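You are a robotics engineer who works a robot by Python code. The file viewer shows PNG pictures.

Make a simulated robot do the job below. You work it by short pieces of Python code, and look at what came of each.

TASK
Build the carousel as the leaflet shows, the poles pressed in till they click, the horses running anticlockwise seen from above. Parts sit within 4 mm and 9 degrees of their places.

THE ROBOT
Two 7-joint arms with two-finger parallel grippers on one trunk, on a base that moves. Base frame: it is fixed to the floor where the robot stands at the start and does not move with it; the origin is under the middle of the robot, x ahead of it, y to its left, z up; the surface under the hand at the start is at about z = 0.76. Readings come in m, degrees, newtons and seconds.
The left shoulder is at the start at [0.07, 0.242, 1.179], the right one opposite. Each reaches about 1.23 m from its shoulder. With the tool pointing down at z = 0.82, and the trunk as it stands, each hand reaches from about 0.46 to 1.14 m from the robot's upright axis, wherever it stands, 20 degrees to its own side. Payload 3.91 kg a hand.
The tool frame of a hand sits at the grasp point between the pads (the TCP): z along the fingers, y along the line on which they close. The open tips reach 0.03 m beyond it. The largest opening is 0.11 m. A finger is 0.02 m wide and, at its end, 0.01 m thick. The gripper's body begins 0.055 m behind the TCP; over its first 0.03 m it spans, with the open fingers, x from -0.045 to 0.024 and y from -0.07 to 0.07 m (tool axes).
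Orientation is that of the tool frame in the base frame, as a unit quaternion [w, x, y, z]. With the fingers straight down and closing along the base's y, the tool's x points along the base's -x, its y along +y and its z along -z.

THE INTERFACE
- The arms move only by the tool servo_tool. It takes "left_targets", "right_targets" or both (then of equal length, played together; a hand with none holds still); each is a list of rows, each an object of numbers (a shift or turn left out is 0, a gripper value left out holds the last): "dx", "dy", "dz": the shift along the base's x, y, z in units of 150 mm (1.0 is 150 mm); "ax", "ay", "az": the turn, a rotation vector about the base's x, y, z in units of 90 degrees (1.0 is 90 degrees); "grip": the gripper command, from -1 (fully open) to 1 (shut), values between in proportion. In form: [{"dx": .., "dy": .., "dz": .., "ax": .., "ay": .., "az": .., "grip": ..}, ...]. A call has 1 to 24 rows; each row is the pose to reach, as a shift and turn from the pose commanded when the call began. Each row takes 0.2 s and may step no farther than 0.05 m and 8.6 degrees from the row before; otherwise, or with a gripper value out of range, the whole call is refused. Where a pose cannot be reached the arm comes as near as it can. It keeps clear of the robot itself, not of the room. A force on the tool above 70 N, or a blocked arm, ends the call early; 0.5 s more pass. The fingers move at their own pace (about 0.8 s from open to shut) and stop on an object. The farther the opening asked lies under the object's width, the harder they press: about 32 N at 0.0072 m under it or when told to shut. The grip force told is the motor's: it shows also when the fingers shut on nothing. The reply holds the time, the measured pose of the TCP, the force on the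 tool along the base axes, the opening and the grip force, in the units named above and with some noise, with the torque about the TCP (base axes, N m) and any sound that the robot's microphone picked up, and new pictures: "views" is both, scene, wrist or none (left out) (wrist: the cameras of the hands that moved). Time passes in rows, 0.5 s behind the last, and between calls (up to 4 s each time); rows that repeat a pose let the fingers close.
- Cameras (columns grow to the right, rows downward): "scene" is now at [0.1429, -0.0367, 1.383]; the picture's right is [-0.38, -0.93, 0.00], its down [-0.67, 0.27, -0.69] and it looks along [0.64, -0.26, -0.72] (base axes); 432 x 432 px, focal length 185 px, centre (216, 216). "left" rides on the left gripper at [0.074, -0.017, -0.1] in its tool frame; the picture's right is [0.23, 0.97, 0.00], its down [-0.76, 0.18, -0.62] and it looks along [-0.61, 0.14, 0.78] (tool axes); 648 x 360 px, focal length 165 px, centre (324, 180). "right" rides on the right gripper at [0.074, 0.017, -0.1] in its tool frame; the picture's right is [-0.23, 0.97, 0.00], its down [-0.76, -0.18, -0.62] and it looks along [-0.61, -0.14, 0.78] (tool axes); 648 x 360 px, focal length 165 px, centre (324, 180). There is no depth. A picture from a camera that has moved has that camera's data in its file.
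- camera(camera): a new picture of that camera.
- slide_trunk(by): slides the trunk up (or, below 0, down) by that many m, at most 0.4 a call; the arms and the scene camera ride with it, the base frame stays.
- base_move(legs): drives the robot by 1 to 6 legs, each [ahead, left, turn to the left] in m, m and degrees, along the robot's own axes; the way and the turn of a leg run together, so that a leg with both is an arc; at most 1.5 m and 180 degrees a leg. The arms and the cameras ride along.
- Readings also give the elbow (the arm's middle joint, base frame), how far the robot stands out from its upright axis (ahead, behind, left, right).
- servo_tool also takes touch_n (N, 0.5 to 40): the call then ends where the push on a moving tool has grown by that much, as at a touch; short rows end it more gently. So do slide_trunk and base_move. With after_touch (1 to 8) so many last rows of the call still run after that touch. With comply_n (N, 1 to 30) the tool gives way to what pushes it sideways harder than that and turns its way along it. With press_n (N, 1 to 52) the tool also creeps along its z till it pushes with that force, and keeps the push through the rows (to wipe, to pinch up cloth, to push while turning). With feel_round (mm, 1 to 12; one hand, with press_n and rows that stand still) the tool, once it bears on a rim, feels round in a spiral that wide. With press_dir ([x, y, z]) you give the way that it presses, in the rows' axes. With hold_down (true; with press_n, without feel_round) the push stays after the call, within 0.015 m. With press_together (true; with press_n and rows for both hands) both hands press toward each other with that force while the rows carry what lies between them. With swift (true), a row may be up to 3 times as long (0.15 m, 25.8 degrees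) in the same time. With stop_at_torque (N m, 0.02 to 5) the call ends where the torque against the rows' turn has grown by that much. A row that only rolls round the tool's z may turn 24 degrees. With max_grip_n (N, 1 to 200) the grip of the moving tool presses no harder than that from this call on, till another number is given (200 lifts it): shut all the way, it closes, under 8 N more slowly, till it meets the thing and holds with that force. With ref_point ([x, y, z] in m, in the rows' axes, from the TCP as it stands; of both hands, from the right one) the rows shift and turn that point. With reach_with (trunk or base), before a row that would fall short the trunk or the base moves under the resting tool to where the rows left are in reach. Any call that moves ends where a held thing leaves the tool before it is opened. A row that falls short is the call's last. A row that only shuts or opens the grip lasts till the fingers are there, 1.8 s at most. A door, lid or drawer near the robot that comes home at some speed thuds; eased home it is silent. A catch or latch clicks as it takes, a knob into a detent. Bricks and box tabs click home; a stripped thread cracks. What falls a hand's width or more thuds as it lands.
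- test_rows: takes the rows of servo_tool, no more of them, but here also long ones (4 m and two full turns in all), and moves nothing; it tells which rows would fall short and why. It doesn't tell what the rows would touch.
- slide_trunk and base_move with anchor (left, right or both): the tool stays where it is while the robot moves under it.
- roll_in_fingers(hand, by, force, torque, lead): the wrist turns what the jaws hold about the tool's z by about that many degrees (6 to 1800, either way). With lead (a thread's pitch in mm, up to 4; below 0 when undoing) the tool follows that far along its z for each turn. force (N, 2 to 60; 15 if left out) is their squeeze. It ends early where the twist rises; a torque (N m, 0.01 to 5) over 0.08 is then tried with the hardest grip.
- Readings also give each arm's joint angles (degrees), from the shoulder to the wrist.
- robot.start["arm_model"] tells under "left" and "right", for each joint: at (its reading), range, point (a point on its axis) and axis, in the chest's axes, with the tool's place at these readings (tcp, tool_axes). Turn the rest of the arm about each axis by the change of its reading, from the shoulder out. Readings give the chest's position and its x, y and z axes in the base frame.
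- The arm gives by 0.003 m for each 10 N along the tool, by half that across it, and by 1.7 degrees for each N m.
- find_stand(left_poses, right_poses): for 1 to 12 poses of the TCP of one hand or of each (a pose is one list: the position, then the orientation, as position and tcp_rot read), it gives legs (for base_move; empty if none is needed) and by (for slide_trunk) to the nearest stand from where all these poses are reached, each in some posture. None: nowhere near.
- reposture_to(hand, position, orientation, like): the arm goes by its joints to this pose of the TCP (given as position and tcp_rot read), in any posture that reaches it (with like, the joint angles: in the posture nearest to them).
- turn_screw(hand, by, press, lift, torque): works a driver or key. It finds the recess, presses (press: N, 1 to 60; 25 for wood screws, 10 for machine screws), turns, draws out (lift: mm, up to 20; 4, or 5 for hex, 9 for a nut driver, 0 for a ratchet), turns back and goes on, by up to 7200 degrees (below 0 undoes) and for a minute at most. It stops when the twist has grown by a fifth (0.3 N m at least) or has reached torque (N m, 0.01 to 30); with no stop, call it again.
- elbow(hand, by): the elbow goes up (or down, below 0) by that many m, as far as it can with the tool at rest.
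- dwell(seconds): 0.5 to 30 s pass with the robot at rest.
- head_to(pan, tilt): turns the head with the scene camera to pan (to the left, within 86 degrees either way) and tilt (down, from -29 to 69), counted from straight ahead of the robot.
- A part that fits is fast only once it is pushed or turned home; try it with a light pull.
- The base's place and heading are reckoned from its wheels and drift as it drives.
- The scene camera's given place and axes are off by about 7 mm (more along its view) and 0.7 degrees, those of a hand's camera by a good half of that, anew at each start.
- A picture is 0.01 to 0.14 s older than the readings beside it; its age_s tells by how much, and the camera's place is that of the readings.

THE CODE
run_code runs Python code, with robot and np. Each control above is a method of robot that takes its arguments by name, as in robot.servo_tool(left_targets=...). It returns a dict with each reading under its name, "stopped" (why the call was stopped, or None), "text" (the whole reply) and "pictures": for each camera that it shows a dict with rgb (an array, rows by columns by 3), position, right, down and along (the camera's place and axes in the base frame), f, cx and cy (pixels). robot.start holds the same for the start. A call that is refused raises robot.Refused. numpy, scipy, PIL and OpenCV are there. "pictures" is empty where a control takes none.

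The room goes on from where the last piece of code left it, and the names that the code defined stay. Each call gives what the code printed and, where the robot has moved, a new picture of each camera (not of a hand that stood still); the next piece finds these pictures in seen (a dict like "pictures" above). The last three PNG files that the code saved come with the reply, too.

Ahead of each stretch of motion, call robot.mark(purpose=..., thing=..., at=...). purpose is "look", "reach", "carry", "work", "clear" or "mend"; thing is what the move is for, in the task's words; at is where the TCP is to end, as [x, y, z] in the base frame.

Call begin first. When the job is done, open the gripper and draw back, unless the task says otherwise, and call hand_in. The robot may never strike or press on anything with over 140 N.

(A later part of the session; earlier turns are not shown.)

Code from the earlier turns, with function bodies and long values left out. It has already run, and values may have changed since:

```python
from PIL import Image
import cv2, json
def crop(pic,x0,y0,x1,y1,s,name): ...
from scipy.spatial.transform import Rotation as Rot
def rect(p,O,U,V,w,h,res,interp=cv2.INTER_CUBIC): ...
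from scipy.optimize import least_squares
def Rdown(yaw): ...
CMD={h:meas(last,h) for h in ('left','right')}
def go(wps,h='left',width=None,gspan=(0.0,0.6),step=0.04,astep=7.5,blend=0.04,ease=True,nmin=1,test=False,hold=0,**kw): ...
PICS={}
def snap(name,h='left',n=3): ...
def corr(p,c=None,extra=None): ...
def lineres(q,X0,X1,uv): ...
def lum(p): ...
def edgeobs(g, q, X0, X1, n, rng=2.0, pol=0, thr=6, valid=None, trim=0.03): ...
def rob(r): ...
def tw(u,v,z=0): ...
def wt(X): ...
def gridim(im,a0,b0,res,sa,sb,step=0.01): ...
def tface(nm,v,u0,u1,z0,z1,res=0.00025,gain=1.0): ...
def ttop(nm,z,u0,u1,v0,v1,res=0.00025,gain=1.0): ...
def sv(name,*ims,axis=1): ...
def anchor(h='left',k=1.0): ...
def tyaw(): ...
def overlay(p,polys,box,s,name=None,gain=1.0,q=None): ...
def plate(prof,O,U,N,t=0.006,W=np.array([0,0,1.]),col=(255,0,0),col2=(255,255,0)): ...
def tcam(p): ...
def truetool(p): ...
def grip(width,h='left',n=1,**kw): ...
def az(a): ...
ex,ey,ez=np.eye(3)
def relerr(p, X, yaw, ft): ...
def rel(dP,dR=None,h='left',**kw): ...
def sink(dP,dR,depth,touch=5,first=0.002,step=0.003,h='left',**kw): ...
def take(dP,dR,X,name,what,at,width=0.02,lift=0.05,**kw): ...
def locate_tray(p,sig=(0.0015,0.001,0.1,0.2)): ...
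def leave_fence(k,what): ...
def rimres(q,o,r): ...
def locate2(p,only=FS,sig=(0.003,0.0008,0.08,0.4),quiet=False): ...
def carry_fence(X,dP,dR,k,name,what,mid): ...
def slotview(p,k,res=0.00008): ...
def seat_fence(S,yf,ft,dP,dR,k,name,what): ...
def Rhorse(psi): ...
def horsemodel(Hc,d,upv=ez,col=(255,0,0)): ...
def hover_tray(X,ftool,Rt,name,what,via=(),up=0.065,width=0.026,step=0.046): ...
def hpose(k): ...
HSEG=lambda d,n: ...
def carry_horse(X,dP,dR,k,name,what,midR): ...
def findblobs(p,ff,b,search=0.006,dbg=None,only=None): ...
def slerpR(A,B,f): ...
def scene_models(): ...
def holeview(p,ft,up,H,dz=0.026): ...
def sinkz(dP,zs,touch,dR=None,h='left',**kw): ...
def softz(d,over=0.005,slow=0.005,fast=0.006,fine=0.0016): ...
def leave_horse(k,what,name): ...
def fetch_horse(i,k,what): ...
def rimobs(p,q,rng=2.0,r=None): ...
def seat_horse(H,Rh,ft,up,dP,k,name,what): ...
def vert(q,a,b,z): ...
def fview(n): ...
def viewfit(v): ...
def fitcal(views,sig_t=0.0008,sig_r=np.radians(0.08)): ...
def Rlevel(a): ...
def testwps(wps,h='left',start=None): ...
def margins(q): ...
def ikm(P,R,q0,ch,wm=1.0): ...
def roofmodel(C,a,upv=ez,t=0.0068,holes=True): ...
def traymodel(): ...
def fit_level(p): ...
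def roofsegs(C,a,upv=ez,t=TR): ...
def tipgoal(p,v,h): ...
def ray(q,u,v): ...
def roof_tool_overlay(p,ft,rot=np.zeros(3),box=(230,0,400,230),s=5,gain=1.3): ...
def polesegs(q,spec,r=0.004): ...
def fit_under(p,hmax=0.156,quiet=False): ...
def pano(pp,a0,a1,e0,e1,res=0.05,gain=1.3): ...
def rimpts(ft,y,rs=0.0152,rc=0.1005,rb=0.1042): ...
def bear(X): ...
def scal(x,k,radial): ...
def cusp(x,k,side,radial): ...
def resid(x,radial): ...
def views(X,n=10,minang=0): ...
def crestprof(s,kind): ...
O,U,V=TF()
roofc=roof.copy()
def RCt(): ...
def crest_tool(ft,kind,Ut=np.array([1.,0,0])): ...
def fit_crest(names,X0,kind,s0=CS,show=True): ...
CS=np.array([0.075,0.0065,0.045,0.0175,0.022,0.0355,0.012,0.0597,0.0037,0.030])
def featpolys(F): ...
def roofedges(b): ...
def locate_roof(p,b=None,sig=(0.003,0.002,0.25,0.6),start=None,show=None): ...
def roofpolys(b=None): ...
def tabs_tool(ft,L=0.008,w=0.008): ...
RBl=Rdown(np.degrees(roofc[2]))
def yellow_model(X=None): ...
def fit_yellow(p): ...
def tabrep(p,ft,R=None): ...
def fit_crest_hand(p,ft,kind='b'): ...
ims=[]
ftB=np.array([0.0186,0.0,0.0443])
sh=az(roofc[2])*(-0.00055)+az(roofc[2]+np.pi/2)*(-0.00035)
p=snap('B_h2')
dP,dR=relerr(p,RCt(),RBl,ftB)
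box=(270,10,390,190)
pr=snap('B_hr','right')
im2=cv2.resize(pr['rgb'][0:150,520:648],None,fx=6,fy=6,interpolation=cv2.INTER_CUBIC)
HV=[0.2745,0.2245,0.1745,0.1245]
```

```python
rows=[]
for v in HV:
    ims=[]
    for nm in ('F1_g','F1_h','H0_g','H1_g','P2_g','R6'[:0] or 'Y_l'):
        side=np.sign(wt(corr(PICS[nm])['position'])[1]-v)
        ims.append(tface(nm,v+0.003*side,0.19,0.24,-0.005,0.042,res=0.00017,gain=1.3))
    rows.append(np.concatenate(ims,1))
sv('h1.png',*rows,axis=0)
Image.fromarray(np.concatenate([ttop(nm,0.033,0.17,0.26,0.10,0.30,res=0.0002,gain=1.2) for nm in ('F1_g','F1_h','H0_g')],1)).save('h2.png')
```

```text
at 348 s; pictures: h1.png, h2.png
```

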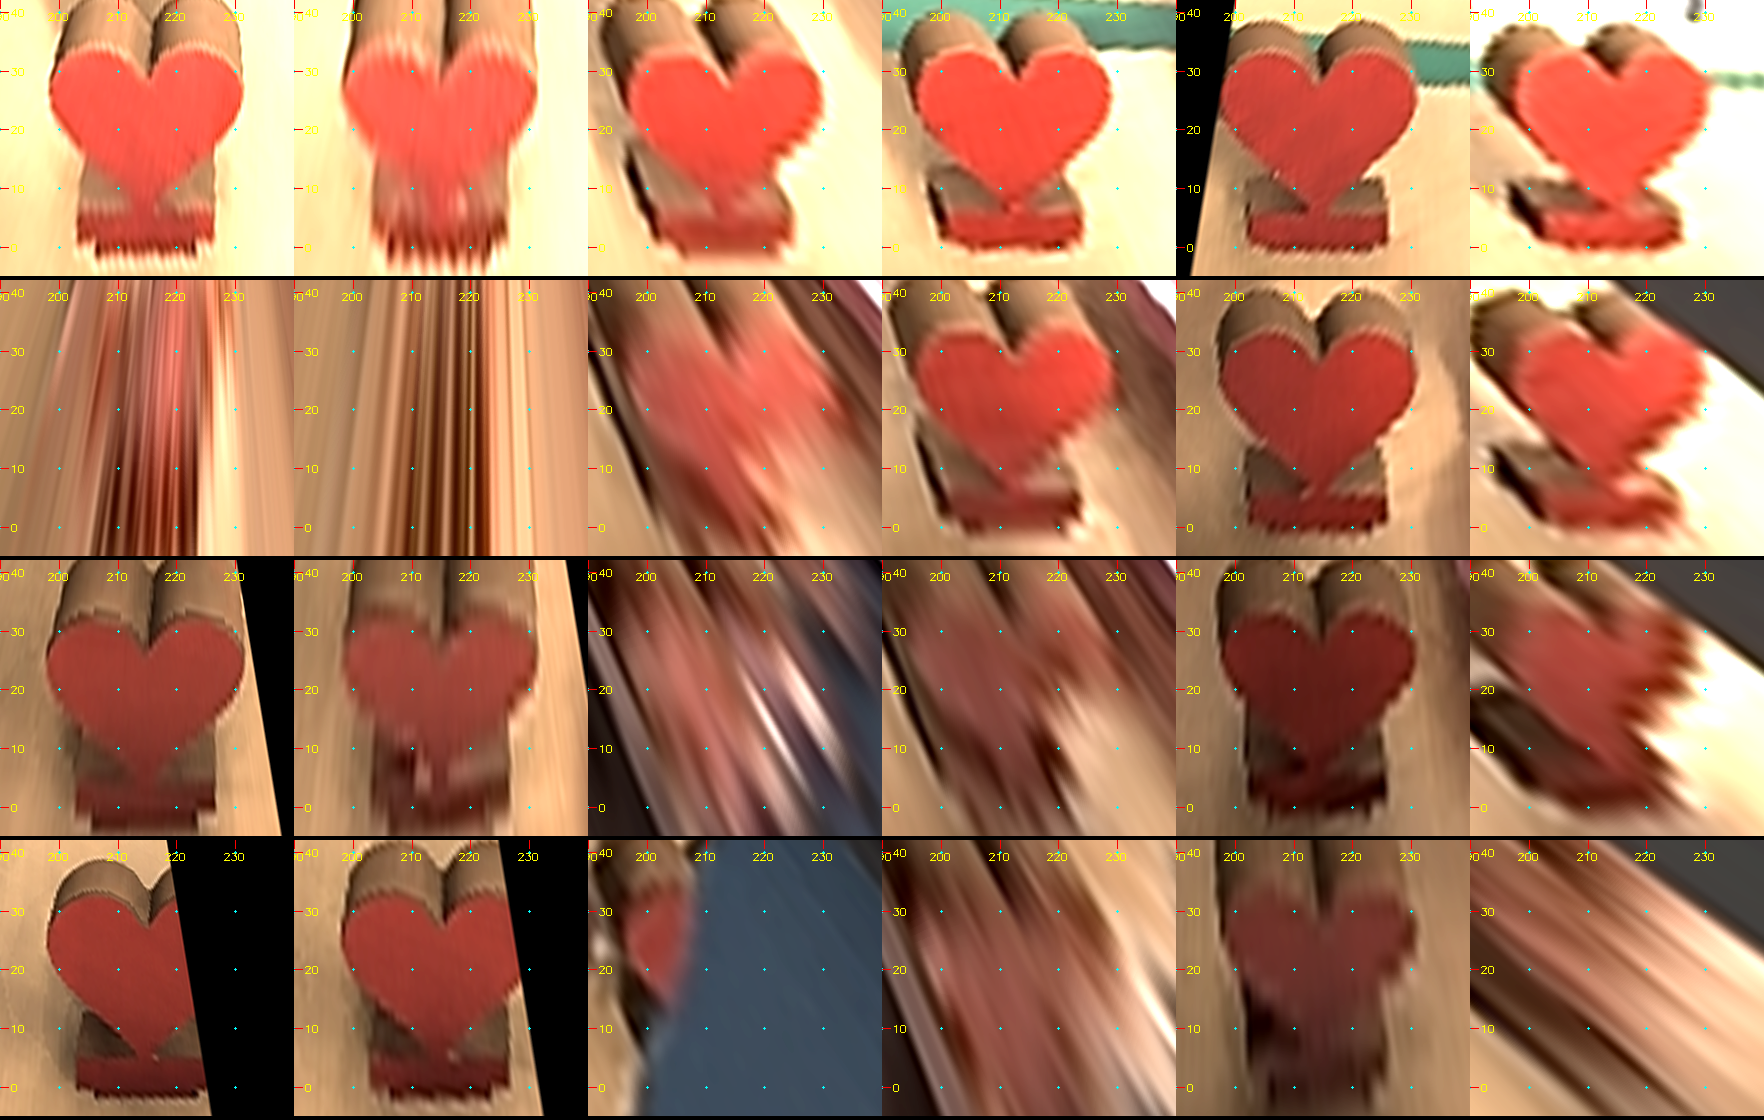

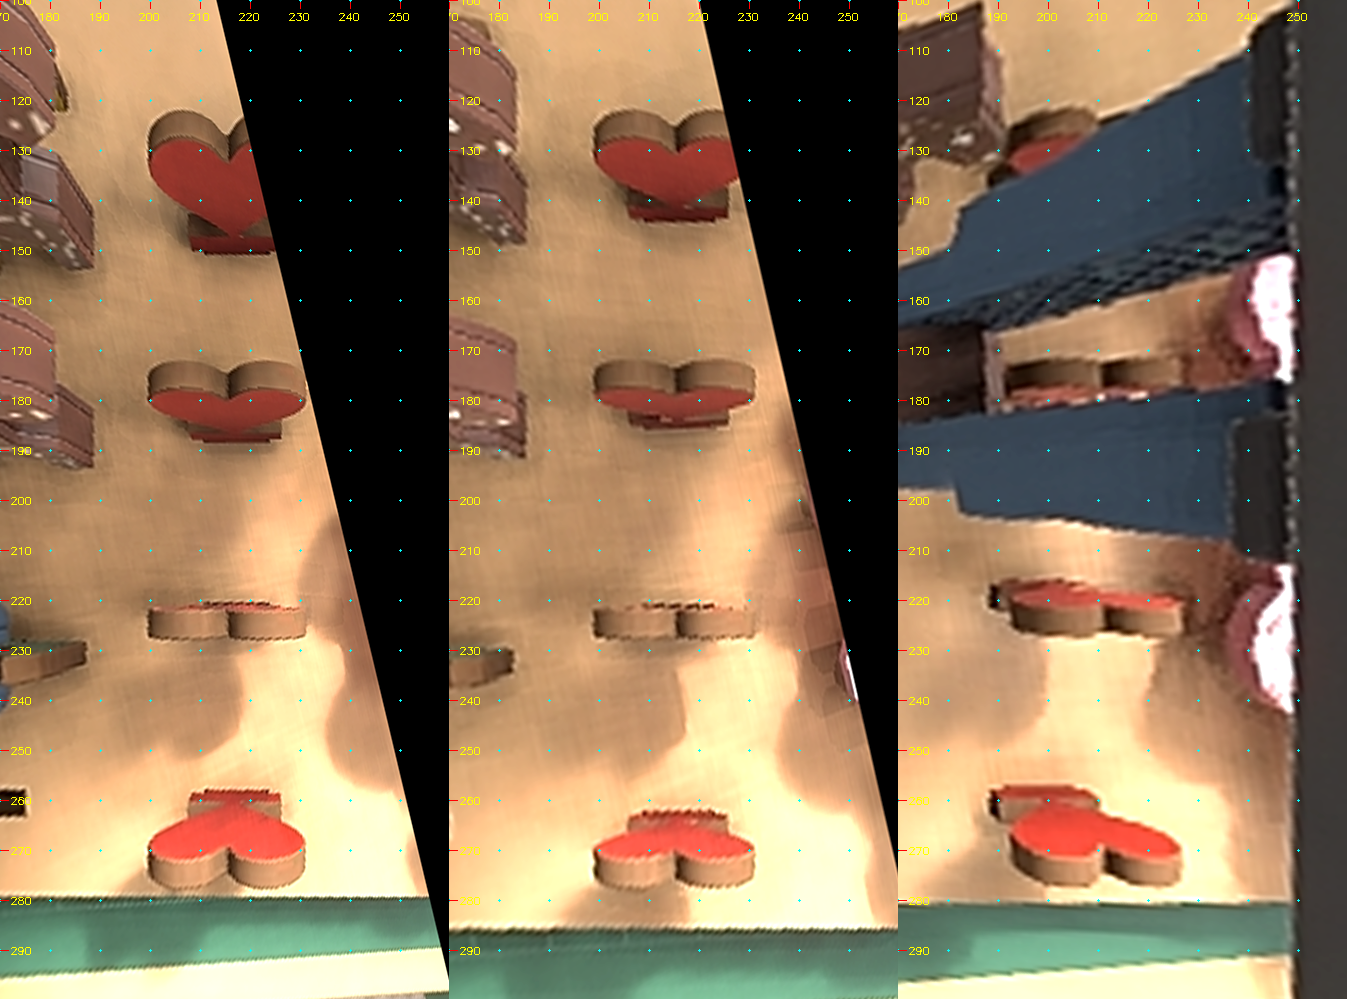

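```python
th=np.radians(np.linspace(160,-48,14))
half=np.r_[[(0,-0.0085),(0.007,-0.0085),(0.007,0),(0.0118,0),(0.0118,0.0055),(0.002,0.0055),(0.002,0.008)],(np.c_[0.0083+0.0082*np.cos(th),0.0248+0.0082*np.sin(th)])[::-1],[(0,0.0275)]]
HEART=np.r_[half,half[::-1]*[-1,1]]
HX=[tw(0.2143,v,0) for v in (0.1247,0.2745,0.1747,0.2245)]; HK=[3,2,0,1]
FT_HE=np.array([0,0,0.049])
def slotH(k): return RCt()+roofc[5]*az(roofc[2]+np.pi/4+k*np.pi/2)
def yawH(k): return np.degrees(roofc[2])+(135 if k%2==0 else 45)
def heart_tool(ft): return plate(HEART,ft,np.array([1.,0,0]),np.array([0,1.,0]),W=np.array([0,0,-1.]))
P0,R0=CMD['left']
robot.mark(purpose='clear',thing='blue crest',at=(P0+[0,0,0.065]).round(3).tolist())
grip(0.018)
go([(P0+[0,0,0.065],None)],step=0.03,width=0.024)
p=snap('B_z'); Image.fromarray(overlay(p,[],(200,0,450,210),5)).save('b12.png')
RV=Rdown(tyaw())
dP,dR=hover_tray(HX[0],FT_HE,tyaw(),'T0_h','heart 1',via=[(np.array([0.66,-0.33,1.03]),slerpR(R0,RV,0.55))],up=0.05,width=0.022)
p=PICS['T0_h']
Image.fromarray(overlay(p,sum([plate(HEART,X,U,V) for X in HX],[]),(200,90,380,190),8,gain=1.2)).save('h3.png')
```

```text
t348.9 l P[ 0.605  -0.5433  0.9824] err[-0.6 -0.9 -0.6] ang[-0.12  0.01 -0.23] F[-0.5, 0.0, -1.0] M[0.02, 0.01, 0.03] w0.0185 g0.0 q[  87   25 -100  113   82  -81  -99]  
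t350.8 l P[ 0.6045 -0.5425  1.0471] err[-1.1 -0.1 -0.9] ang[-0.    0.   -0.23] F[0.3, -0.3, 0.0] M[0.0, 0.01, 0.01] w0.0232 g0.1 q[ 90  26 -96 114  87 -84 -99]  
t354.5 l P[ 0.7229 -0.0941  0.8762] err[-0.7  0.1 -1. ] ang[-0.03 -0.32 -0.39] F[0.0, 0.2, 0.0] M[-0.02, 0.04, -0.01] w0.0224 g0.0 q[  80   59 -101  100   81  -71  -57]  
locate_tray 102 20 0 4 rms 0.83 rot [ 0.03  0.1  -0.01] t [0.6 1.  1. ]
  point off [ 0.4 -0.5 48.9] turn needed [-0.04  0.3   0.18]
at 355 s; pictures: scene, left, b12.png, h3.png
```

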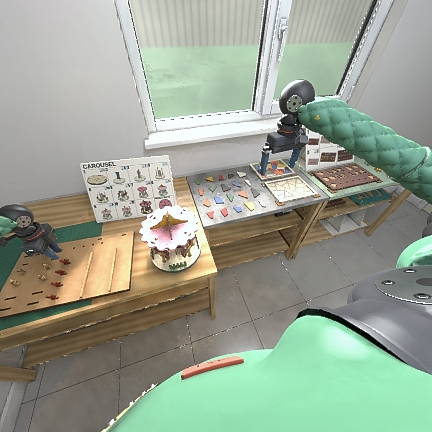

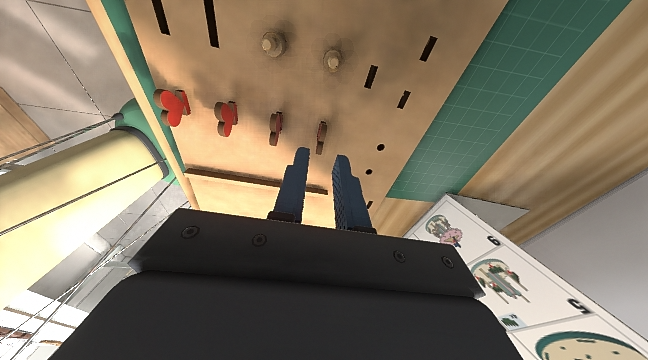

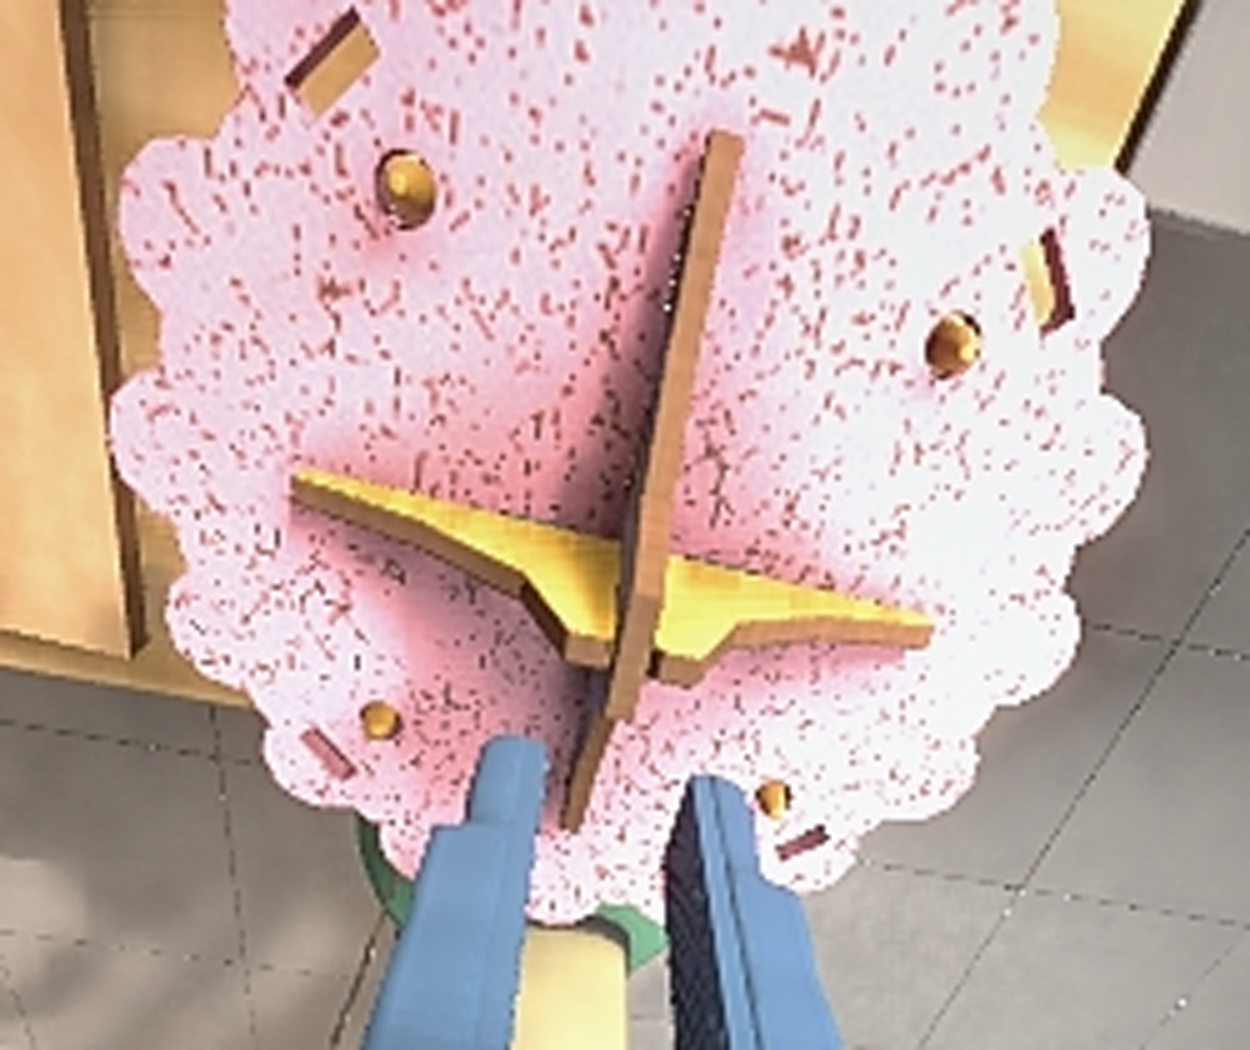

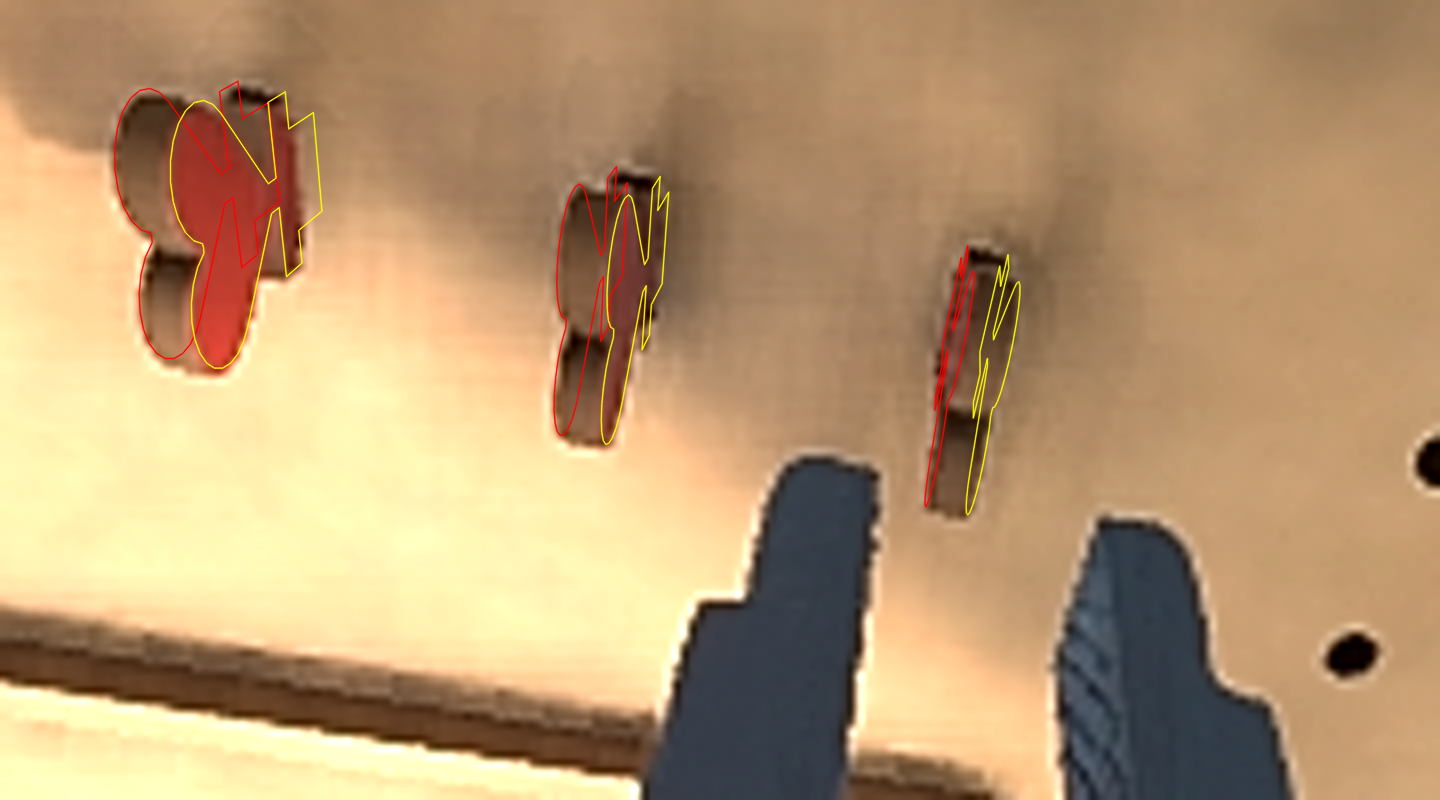

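```python
HX=[tw(0.215,v,0) for v in (0.1247,0.2745,0.1747,0.2245)]
dP,dR=relerr(p,HX[0],tyaw(),FT_HE)
ftH,upH=take(dP,dR,HX[0],'T0_g','heart 1',slotH(3)+[0,0,0.049],width=0.016)
rel([0,0,0.03],step=0.015)
p=snap('T0_l'); locate_tray(p)
ft=ftH.copy(); ft[1]=0
box=(305,115,345,175)
sv('h4.png',overlay(PICS['T0_g'],[],box,12,gain=1.3),overlay(p,heart_tool(ft),box,12,gain=1.3,q=tcam(p)),overlay(p,[],box,12,gain=1.3))
Image.fromarray(ttop('T0_l',0.0,0.18,0.25,0.10,0.15,res=0.0001,gain=1.2)).save('h5.png')
```

```text
point off [ 0.5  0.2 48.9] turn needed [-0.04  0.3   0.18]
t355.8 l P[ 0.7221 -0.0944  0.8268] err[-1.3 -0.  -1.5] ang[ 0.22 -0.15 -0.18] F[-0.6, 0.7, -0.3] M[-0.01, -0.01, 0.01] w0.0161 g0.1 q[  77   57 -103   97   79  -67  -57]  
t356.3 l P[ 0.7222 -0.0947  0.8267] err[-1.2 -0.3 -1.6] ang[ 0.22 -0.15 -0.18] F[-0.8, -0.9, -0.1] M[-0.01, -0.02, 0.03] w0.0057 g31.6 q[  77   57 -103   97   79  -67  -57]  
locate_tray 98 17 0 5 rms 0.92 rot [0.02 0.   0.09] t [ 0.2 -0.1  0.9]
seated foot in tool [-0.0002 -0.      0.0496] U [-1.     -0.0015 -0.003 ] up [ 0.003  -0.0031 -1.    ]
t357.6 l P[ 0.722  -0.093   0.8575] err[-1.4  1.4 -0.8] ang[ 0.22 -0.15 -0.18] F[0.0, -0.2, -0.4] M[0.03, 0.01, 0.01] w0.0055 g31.8 q[  79   58 -102   99   80  -70  -57]  
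locate_tray 102 18 0 5 rms 0.88 rot [0.07 0.05 0.01] t [ 0.8 -0.3  0.3]
at 358 s; pictures: scene, left, h4.png, h5.png
```

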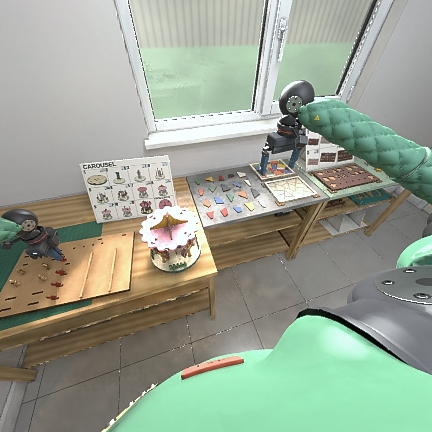

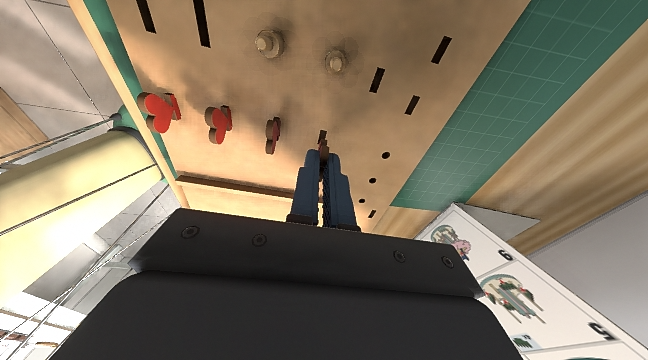

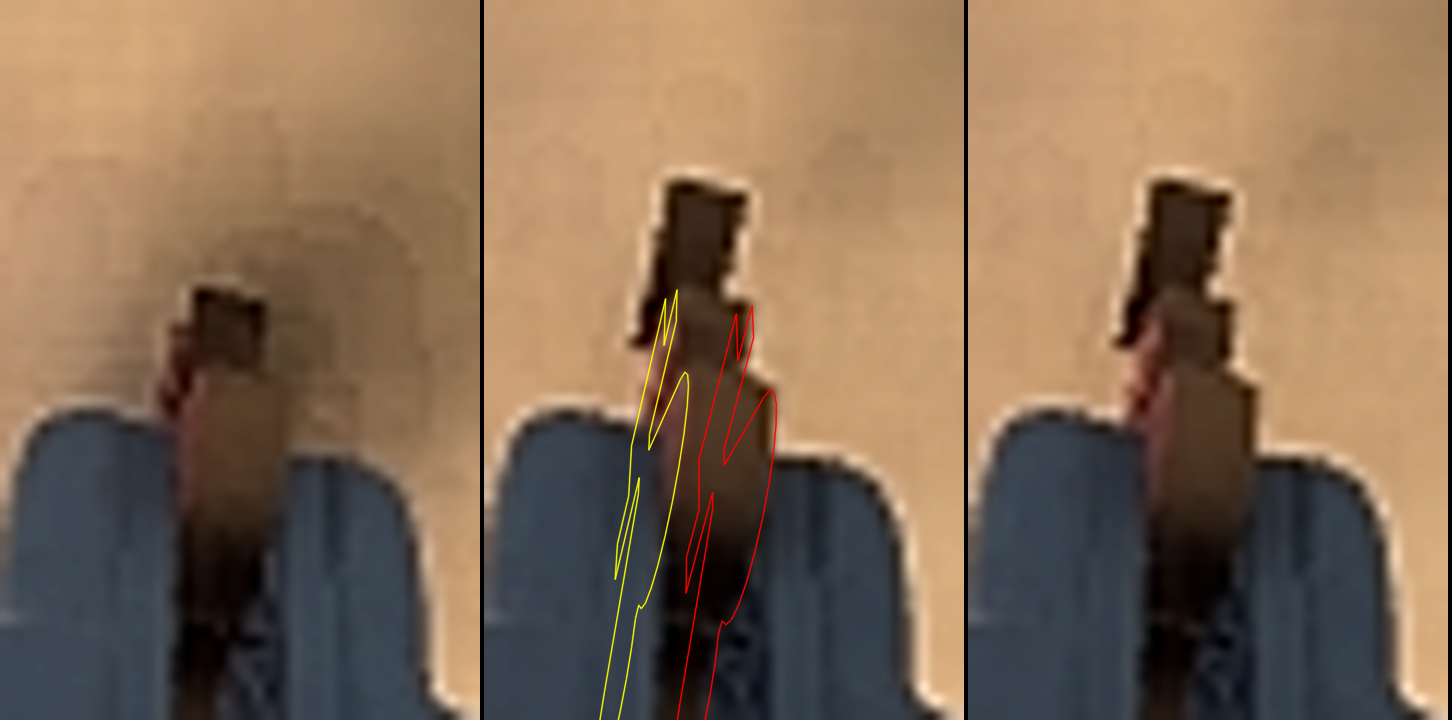

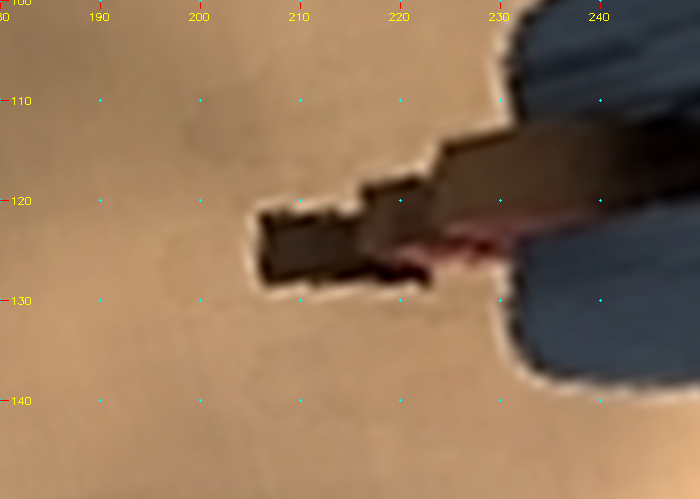

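```python
def heart_carry(i,ft,up=0.022):
    k=HK[i]; X=slotH(k); Rt=Rdown(yawH(k)); H=X-Rt@ft+[0,0,up]
    anchor(k=0.5); P0,R0=CMD['left']
    xs=X[0]+(0.012 if X[0]>roofc[0] else -0.012)
    zt=roofc[3]+ft[2]+0.048
    if k in (2,3): wps=[(np.array([P0[0]*0.8+xs*0.2,P0[1]-0.06,0.95]),slerpR(R0,Rt,0.15)),(np.array([xs,-0.36,zt]),slerpR(R0,Rt,0.7)),(np.array([xs,X[1]+0.045,zt]),Rt),(H+[0,0,0.012],Rt),(H,Rt)]
    else: wps=[(np.array([P0[0]*0.8+xs*0.2,P0[1]-0.06,0.95]),slerpR(R0,Rt,0.2)),(np.array([xs,-0.36,zt]),slerpR(R0,Rt,0.85)),(H+[0,0.005,0.02],Rt),(H,Rt)]
    t=go(wps,test=True); assert t.startswith('every'),t
    go(wps,step=0.045,astep=8.2,blend=0.05,hold=1)
    return heart_look(i,ft,'a')
def heart_look(i,ft,tag,show=True):
    k=HK[i]; p=snap('T%d_%s'%(i,tag)); ob=locate_roof(p)
    dP,dR=relerr(p,slotH(k),yawH(k),ft)
    Pm,Rm=truetool(p); d=Rm.T@(Pm+Rm@(ft+[0,0,0.0085])-slotH(k)); dd=Pm+Rm@(ft+[0,0,0.0085])-slotH(k); a=np.radians(yawH(k))
    print('  tab end: along %.2f across(left of yaw) %.2f h %.2f'%(dd@az(a)*1000,dd@az(a+np.pi/2)*1000,dd[2]*1000))
    if show:
        box=(305,115,345,175)
        sv('h6.png',overlay(p,roofpolys(),(130,0,520,230),3),overlay(p,roofpolys()+plate(HEART,Pm+Rm@ft,Rm[:,0],Rm[:,1],W=-Rm[:,2]),box,12),overlay(p,[],box,12)[:,60:400])
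    return dP,dR
ftH=np.array([0.0002,-0.0002,0.0496])
dP,dR=heart_carry(0,ftH)
```

```text
t361.0 l P[ 0.6831 -0.6204  1.0077] err[-0.2 -0.4 -2.1] ang[-0.36 -0.    0.24] F[-0.6, 0.9, -0.6] M[0.01, 0.01, 0.01] w0.0055 g32.3 q[ 87  16 -96  98  85 -83 -59]  
locate_roof n 65 rms 0.89 rot [ 0.06 -0.04 -0.01] t [ 0.5  0.9 -0.1] size [-0.13 -0.44  0.    0.   -0.16]
  point off [ 0.1 -0.  19.5] turn needed [ 0.25  0.13 -0.28]
  tab end: along 0.07 across(left of yaw) -0.15 h 10.97
at 361 s; pictures: scene, left
```

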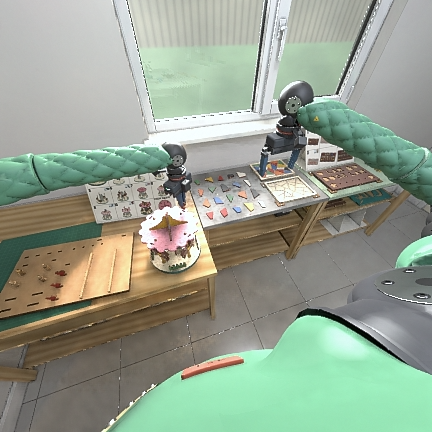

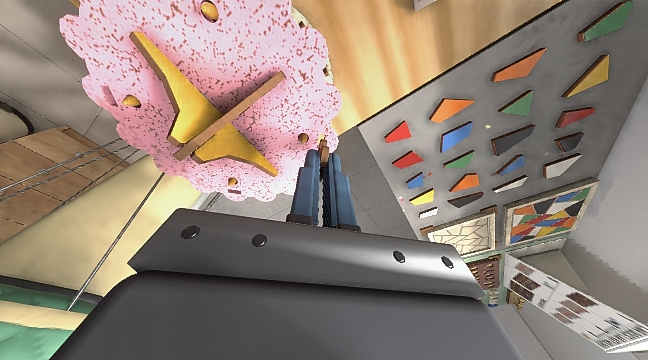

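```python
def heart_show(p,ft):
    Pm,Rm=truetool(p); box=(303,118,345,172)
    sv('h6.png',overlay(p,roofpolys(),box,13),overlay(p,plate(HEART,Pm+Rm@ft,Rm[:,0],Rm[:,1],W=-Rm[:,2]),box,13),overlay(p,[],box,13))
def heart_look(i,ft,tag,show=True):
    k=HK[i]; p=snap('T%d_%s'%(i,tag)); ob=locate_roof(p)
    dP,dR=relerr(p,slotH(k),yawH(k),ft)
    Pm,Rm=truetool(p); dd=Pm+Rm@(ft+[0,0,0.0085])-slotH(k); a=np.radians(yawH(k))
    print('  tab end: along %.2f across(left of yaw) %.2f h %.2f'%(dd@az(a)*1000,dd@az(a+np.pi/2)*1000,dd[2]*1000))
    if show: heart_show(p,ft)
    return dP,dR
p=PICS['T0_a']; heart_show(p,ftH)
Image.fromarray(overlay(p,roofpolys(),(50,0,360,220),5)).save('h7.png')
```

```text
at 361 s; pictures: h6.png, h7.png
```

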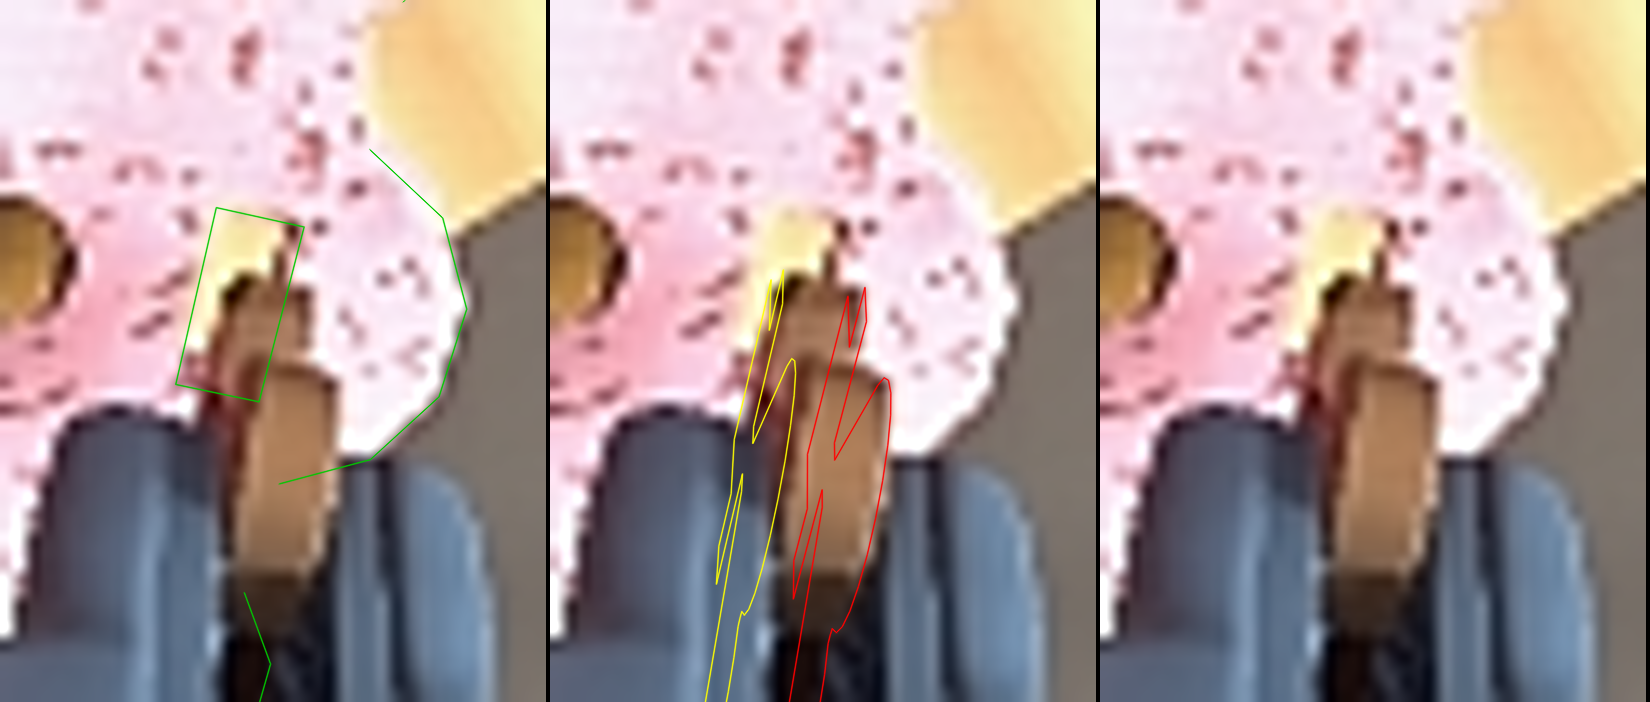

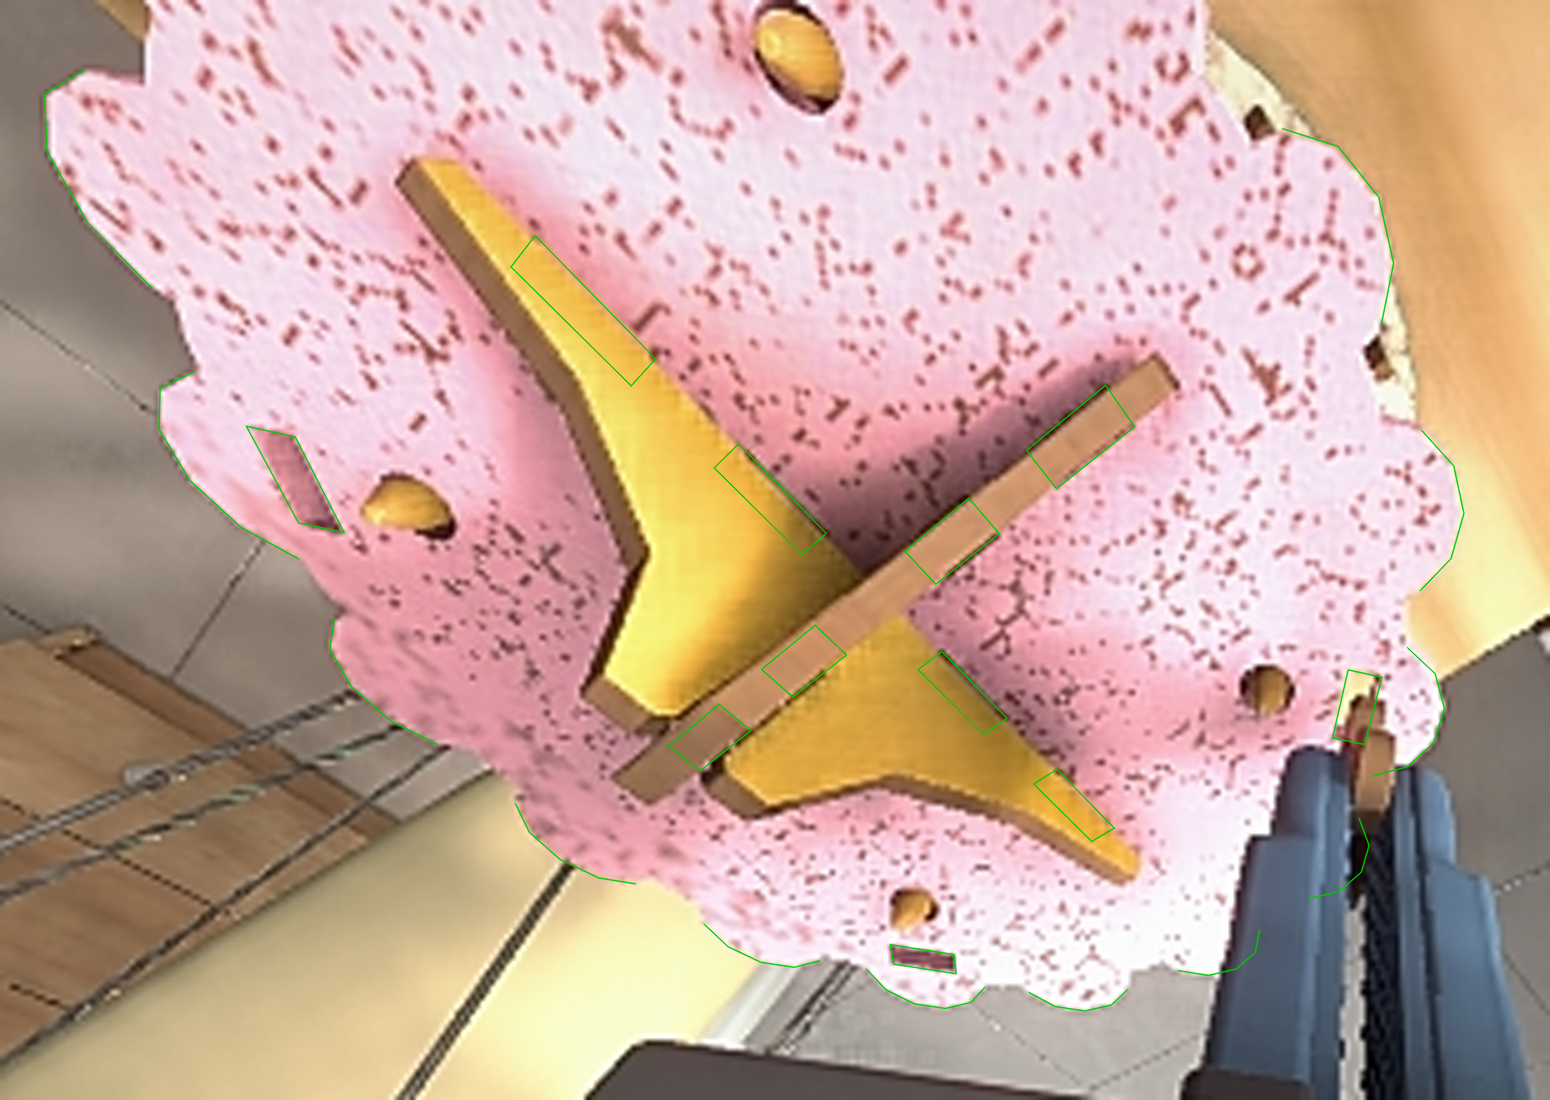

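```python
sink(dP,dR,-dP[2]-0.0105,touch=2.5,first=0.002,step=0.003)
dP,dR=heart_look(0,ftH,'b')
```

```text
t362.6 l P[ 0.6837 -0.6212  0.9996] err[ 0.4 -1.  -1.2] ang[-0.47 -0.2   0.05] F[-0.8, 0.2, -0.1] M[0.01, -0.01, -0.05] w0.0055 g31.4 q[ 86  16 -97  98  85 -82 -60]  
locate_roof n 63 rms 0.9 rot [ 0.12 -0.14 -0.11] t [-0.8  1.6  0.1] size [-0.11 -0.43  0.    0.   -0.07]
  point off [ 0.1 -0.7 11.8] turn needed [0.18 0.17 0.28]
  tab end: along -0.29 across(left of yaw) -0.64 h 3.31
at 363 s; pictures: scene, left, h6.png
```

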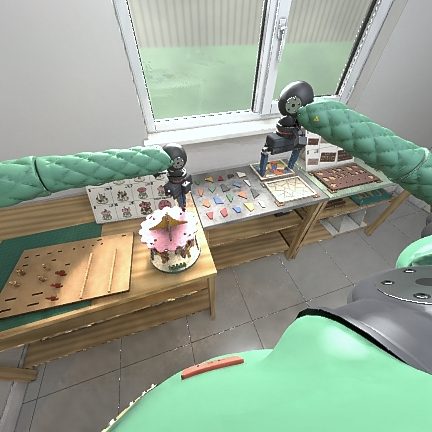

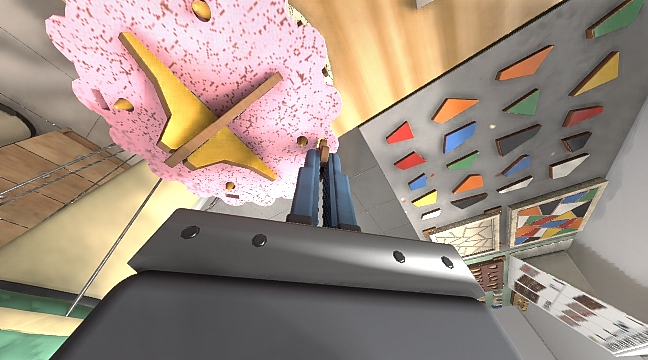

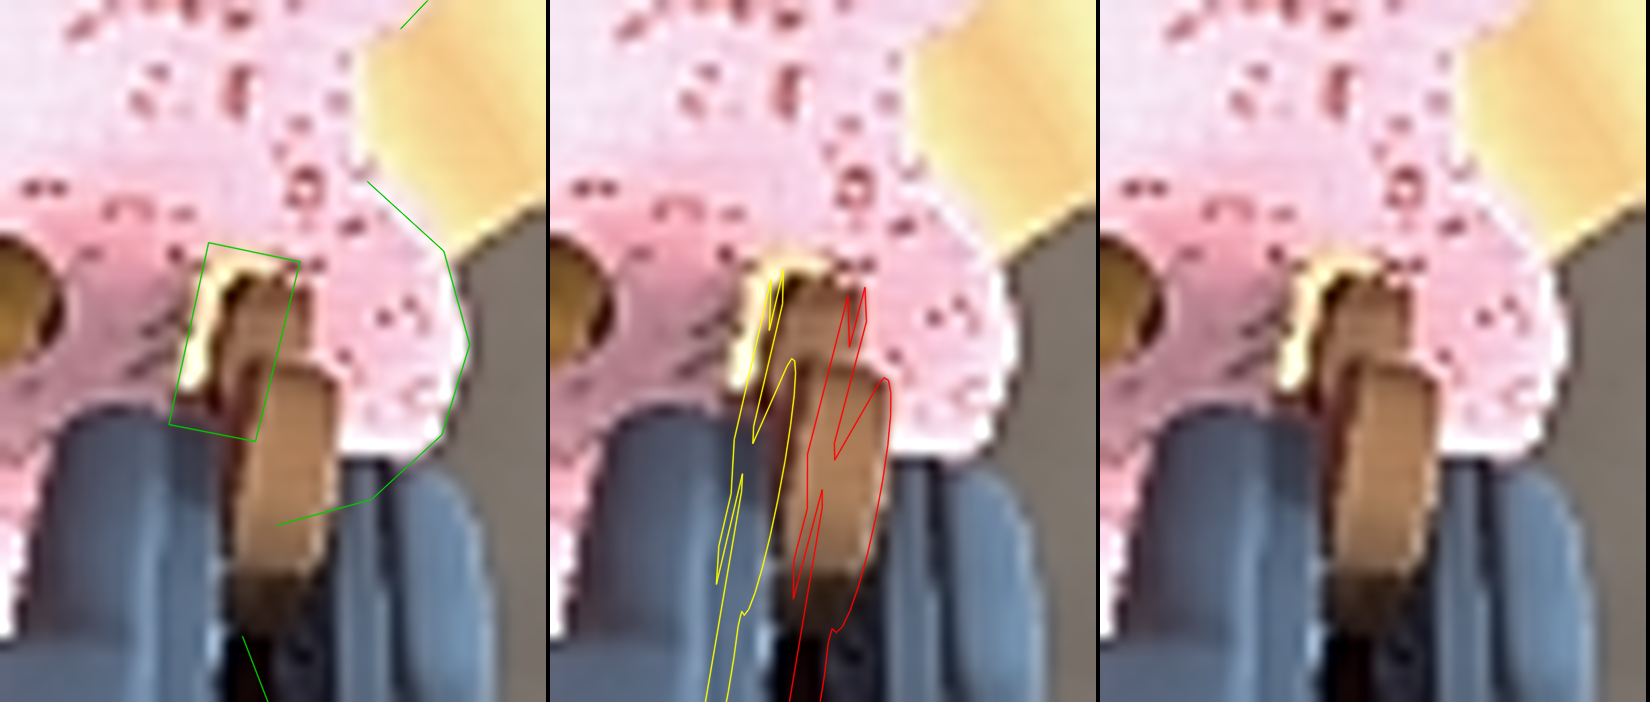

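```python
def taboff(p,i,ft):
    Pm,Rm=truetool(p); return Pm+Rm@(ft+[0,0,0.0085])-slotH(HK[i])
d=taboff(PICS['T0_b'],0,ftH)
sink(-d*1.15,None,d[2]+0.003,touch=2.5,first=0.0005,step=0.0015)
dP,dR=heart_look(0,ftH,'c')
```

```text
t364.1 l P[ 0.6836 -0.621   0.9939] err[ 0.5 -1.6 -0.6] ang[-0.51 -0.09  0.05] F[0.5, -1.0, 0.7] M[0.0, 0.04, 0.01] w0.0055 g31.6 q[ 86  16 -97  98  85 -82 -60]  
locate_roof n 61 rms 0.85 rot [-0.01 -0.13 -0.01] t [ 0.4 -0.1 -0.9] size [-0.13 -0.41  0.    0.   -0.23]
  point off [-0.7 -0.1  6.2] turn needed [0.19 0.05 0.25]
  tab end: along -0.57 across(left of yaw) 0.33 h -2.34
at 364 s; pictures: scene, left, h6.png
```

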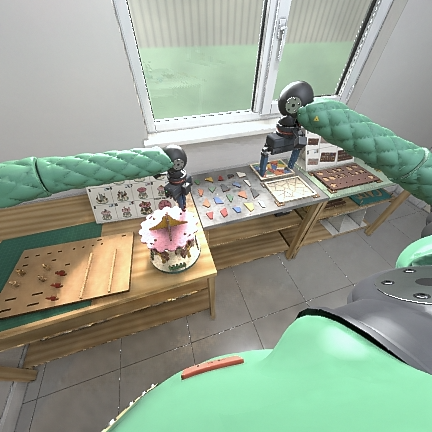

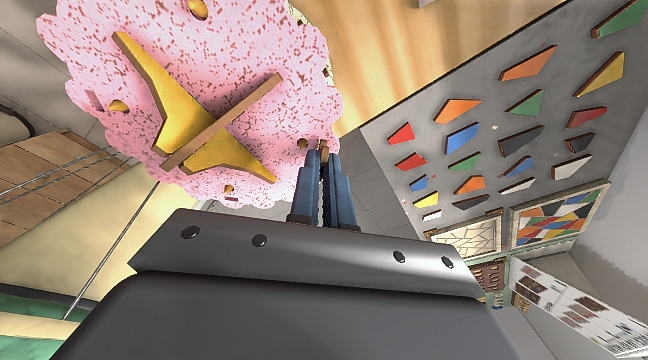

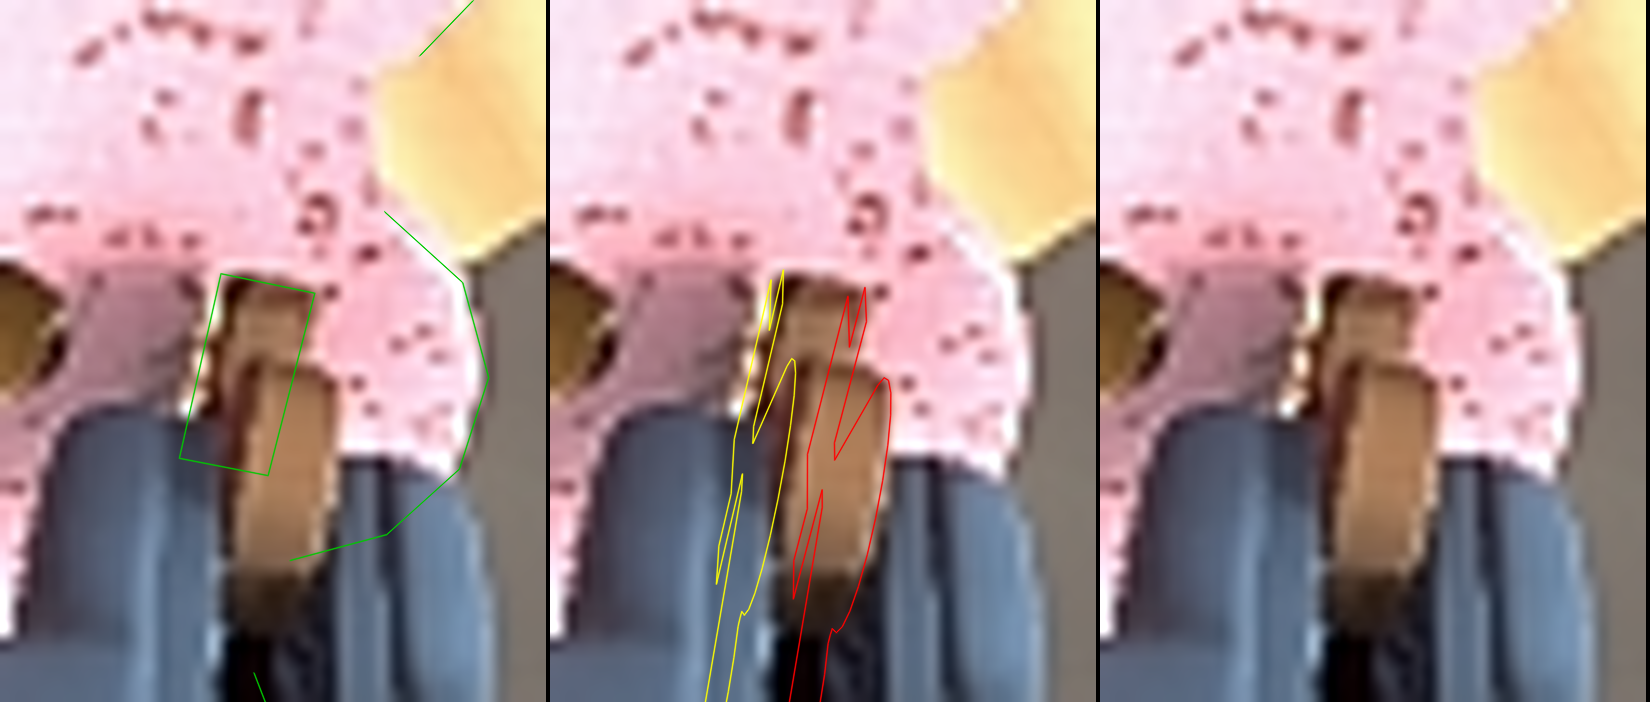

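```python
d=taboff(PICS['T0_c'],0,ftH)
sink(-d*0.4,None,d[2]+0.0085+0.0004,touch=2.5,first=0.002,step=0.002)
dP,dR=heart_look(0,ftH,'d')
pr=snap('T0_r','right'); crop(pr,440,0,648,150,6,'h8.png')
```

```text
t365.3 l P[ 0.6841 -0.6206  0.9875] err[ 0.8 -1.2 -0.4] ang[-0.11 -0.2   0.05] F[0.8, 0.2, -0.1] M[0.02, -0.02, 0.01] w0.0055 g32.2 q[ 86  16 -98  98  84 -82 -60]  
locate_roof n 59 rms 0.94 rot [ 0.19 -0.07 -0.44] t [ 0.1  0.  -0.8] size [-0.17 -0.34  0.    0.   -0.11]
  point off [-0.7  0.3 -0.2] turn needed [-0.33  0.21  0.67]
  tab end: along -0.28 across(left of yaw) 0.72 h -8.69
at 365 s; pictures: scene, left, h6.png, h8.png
```

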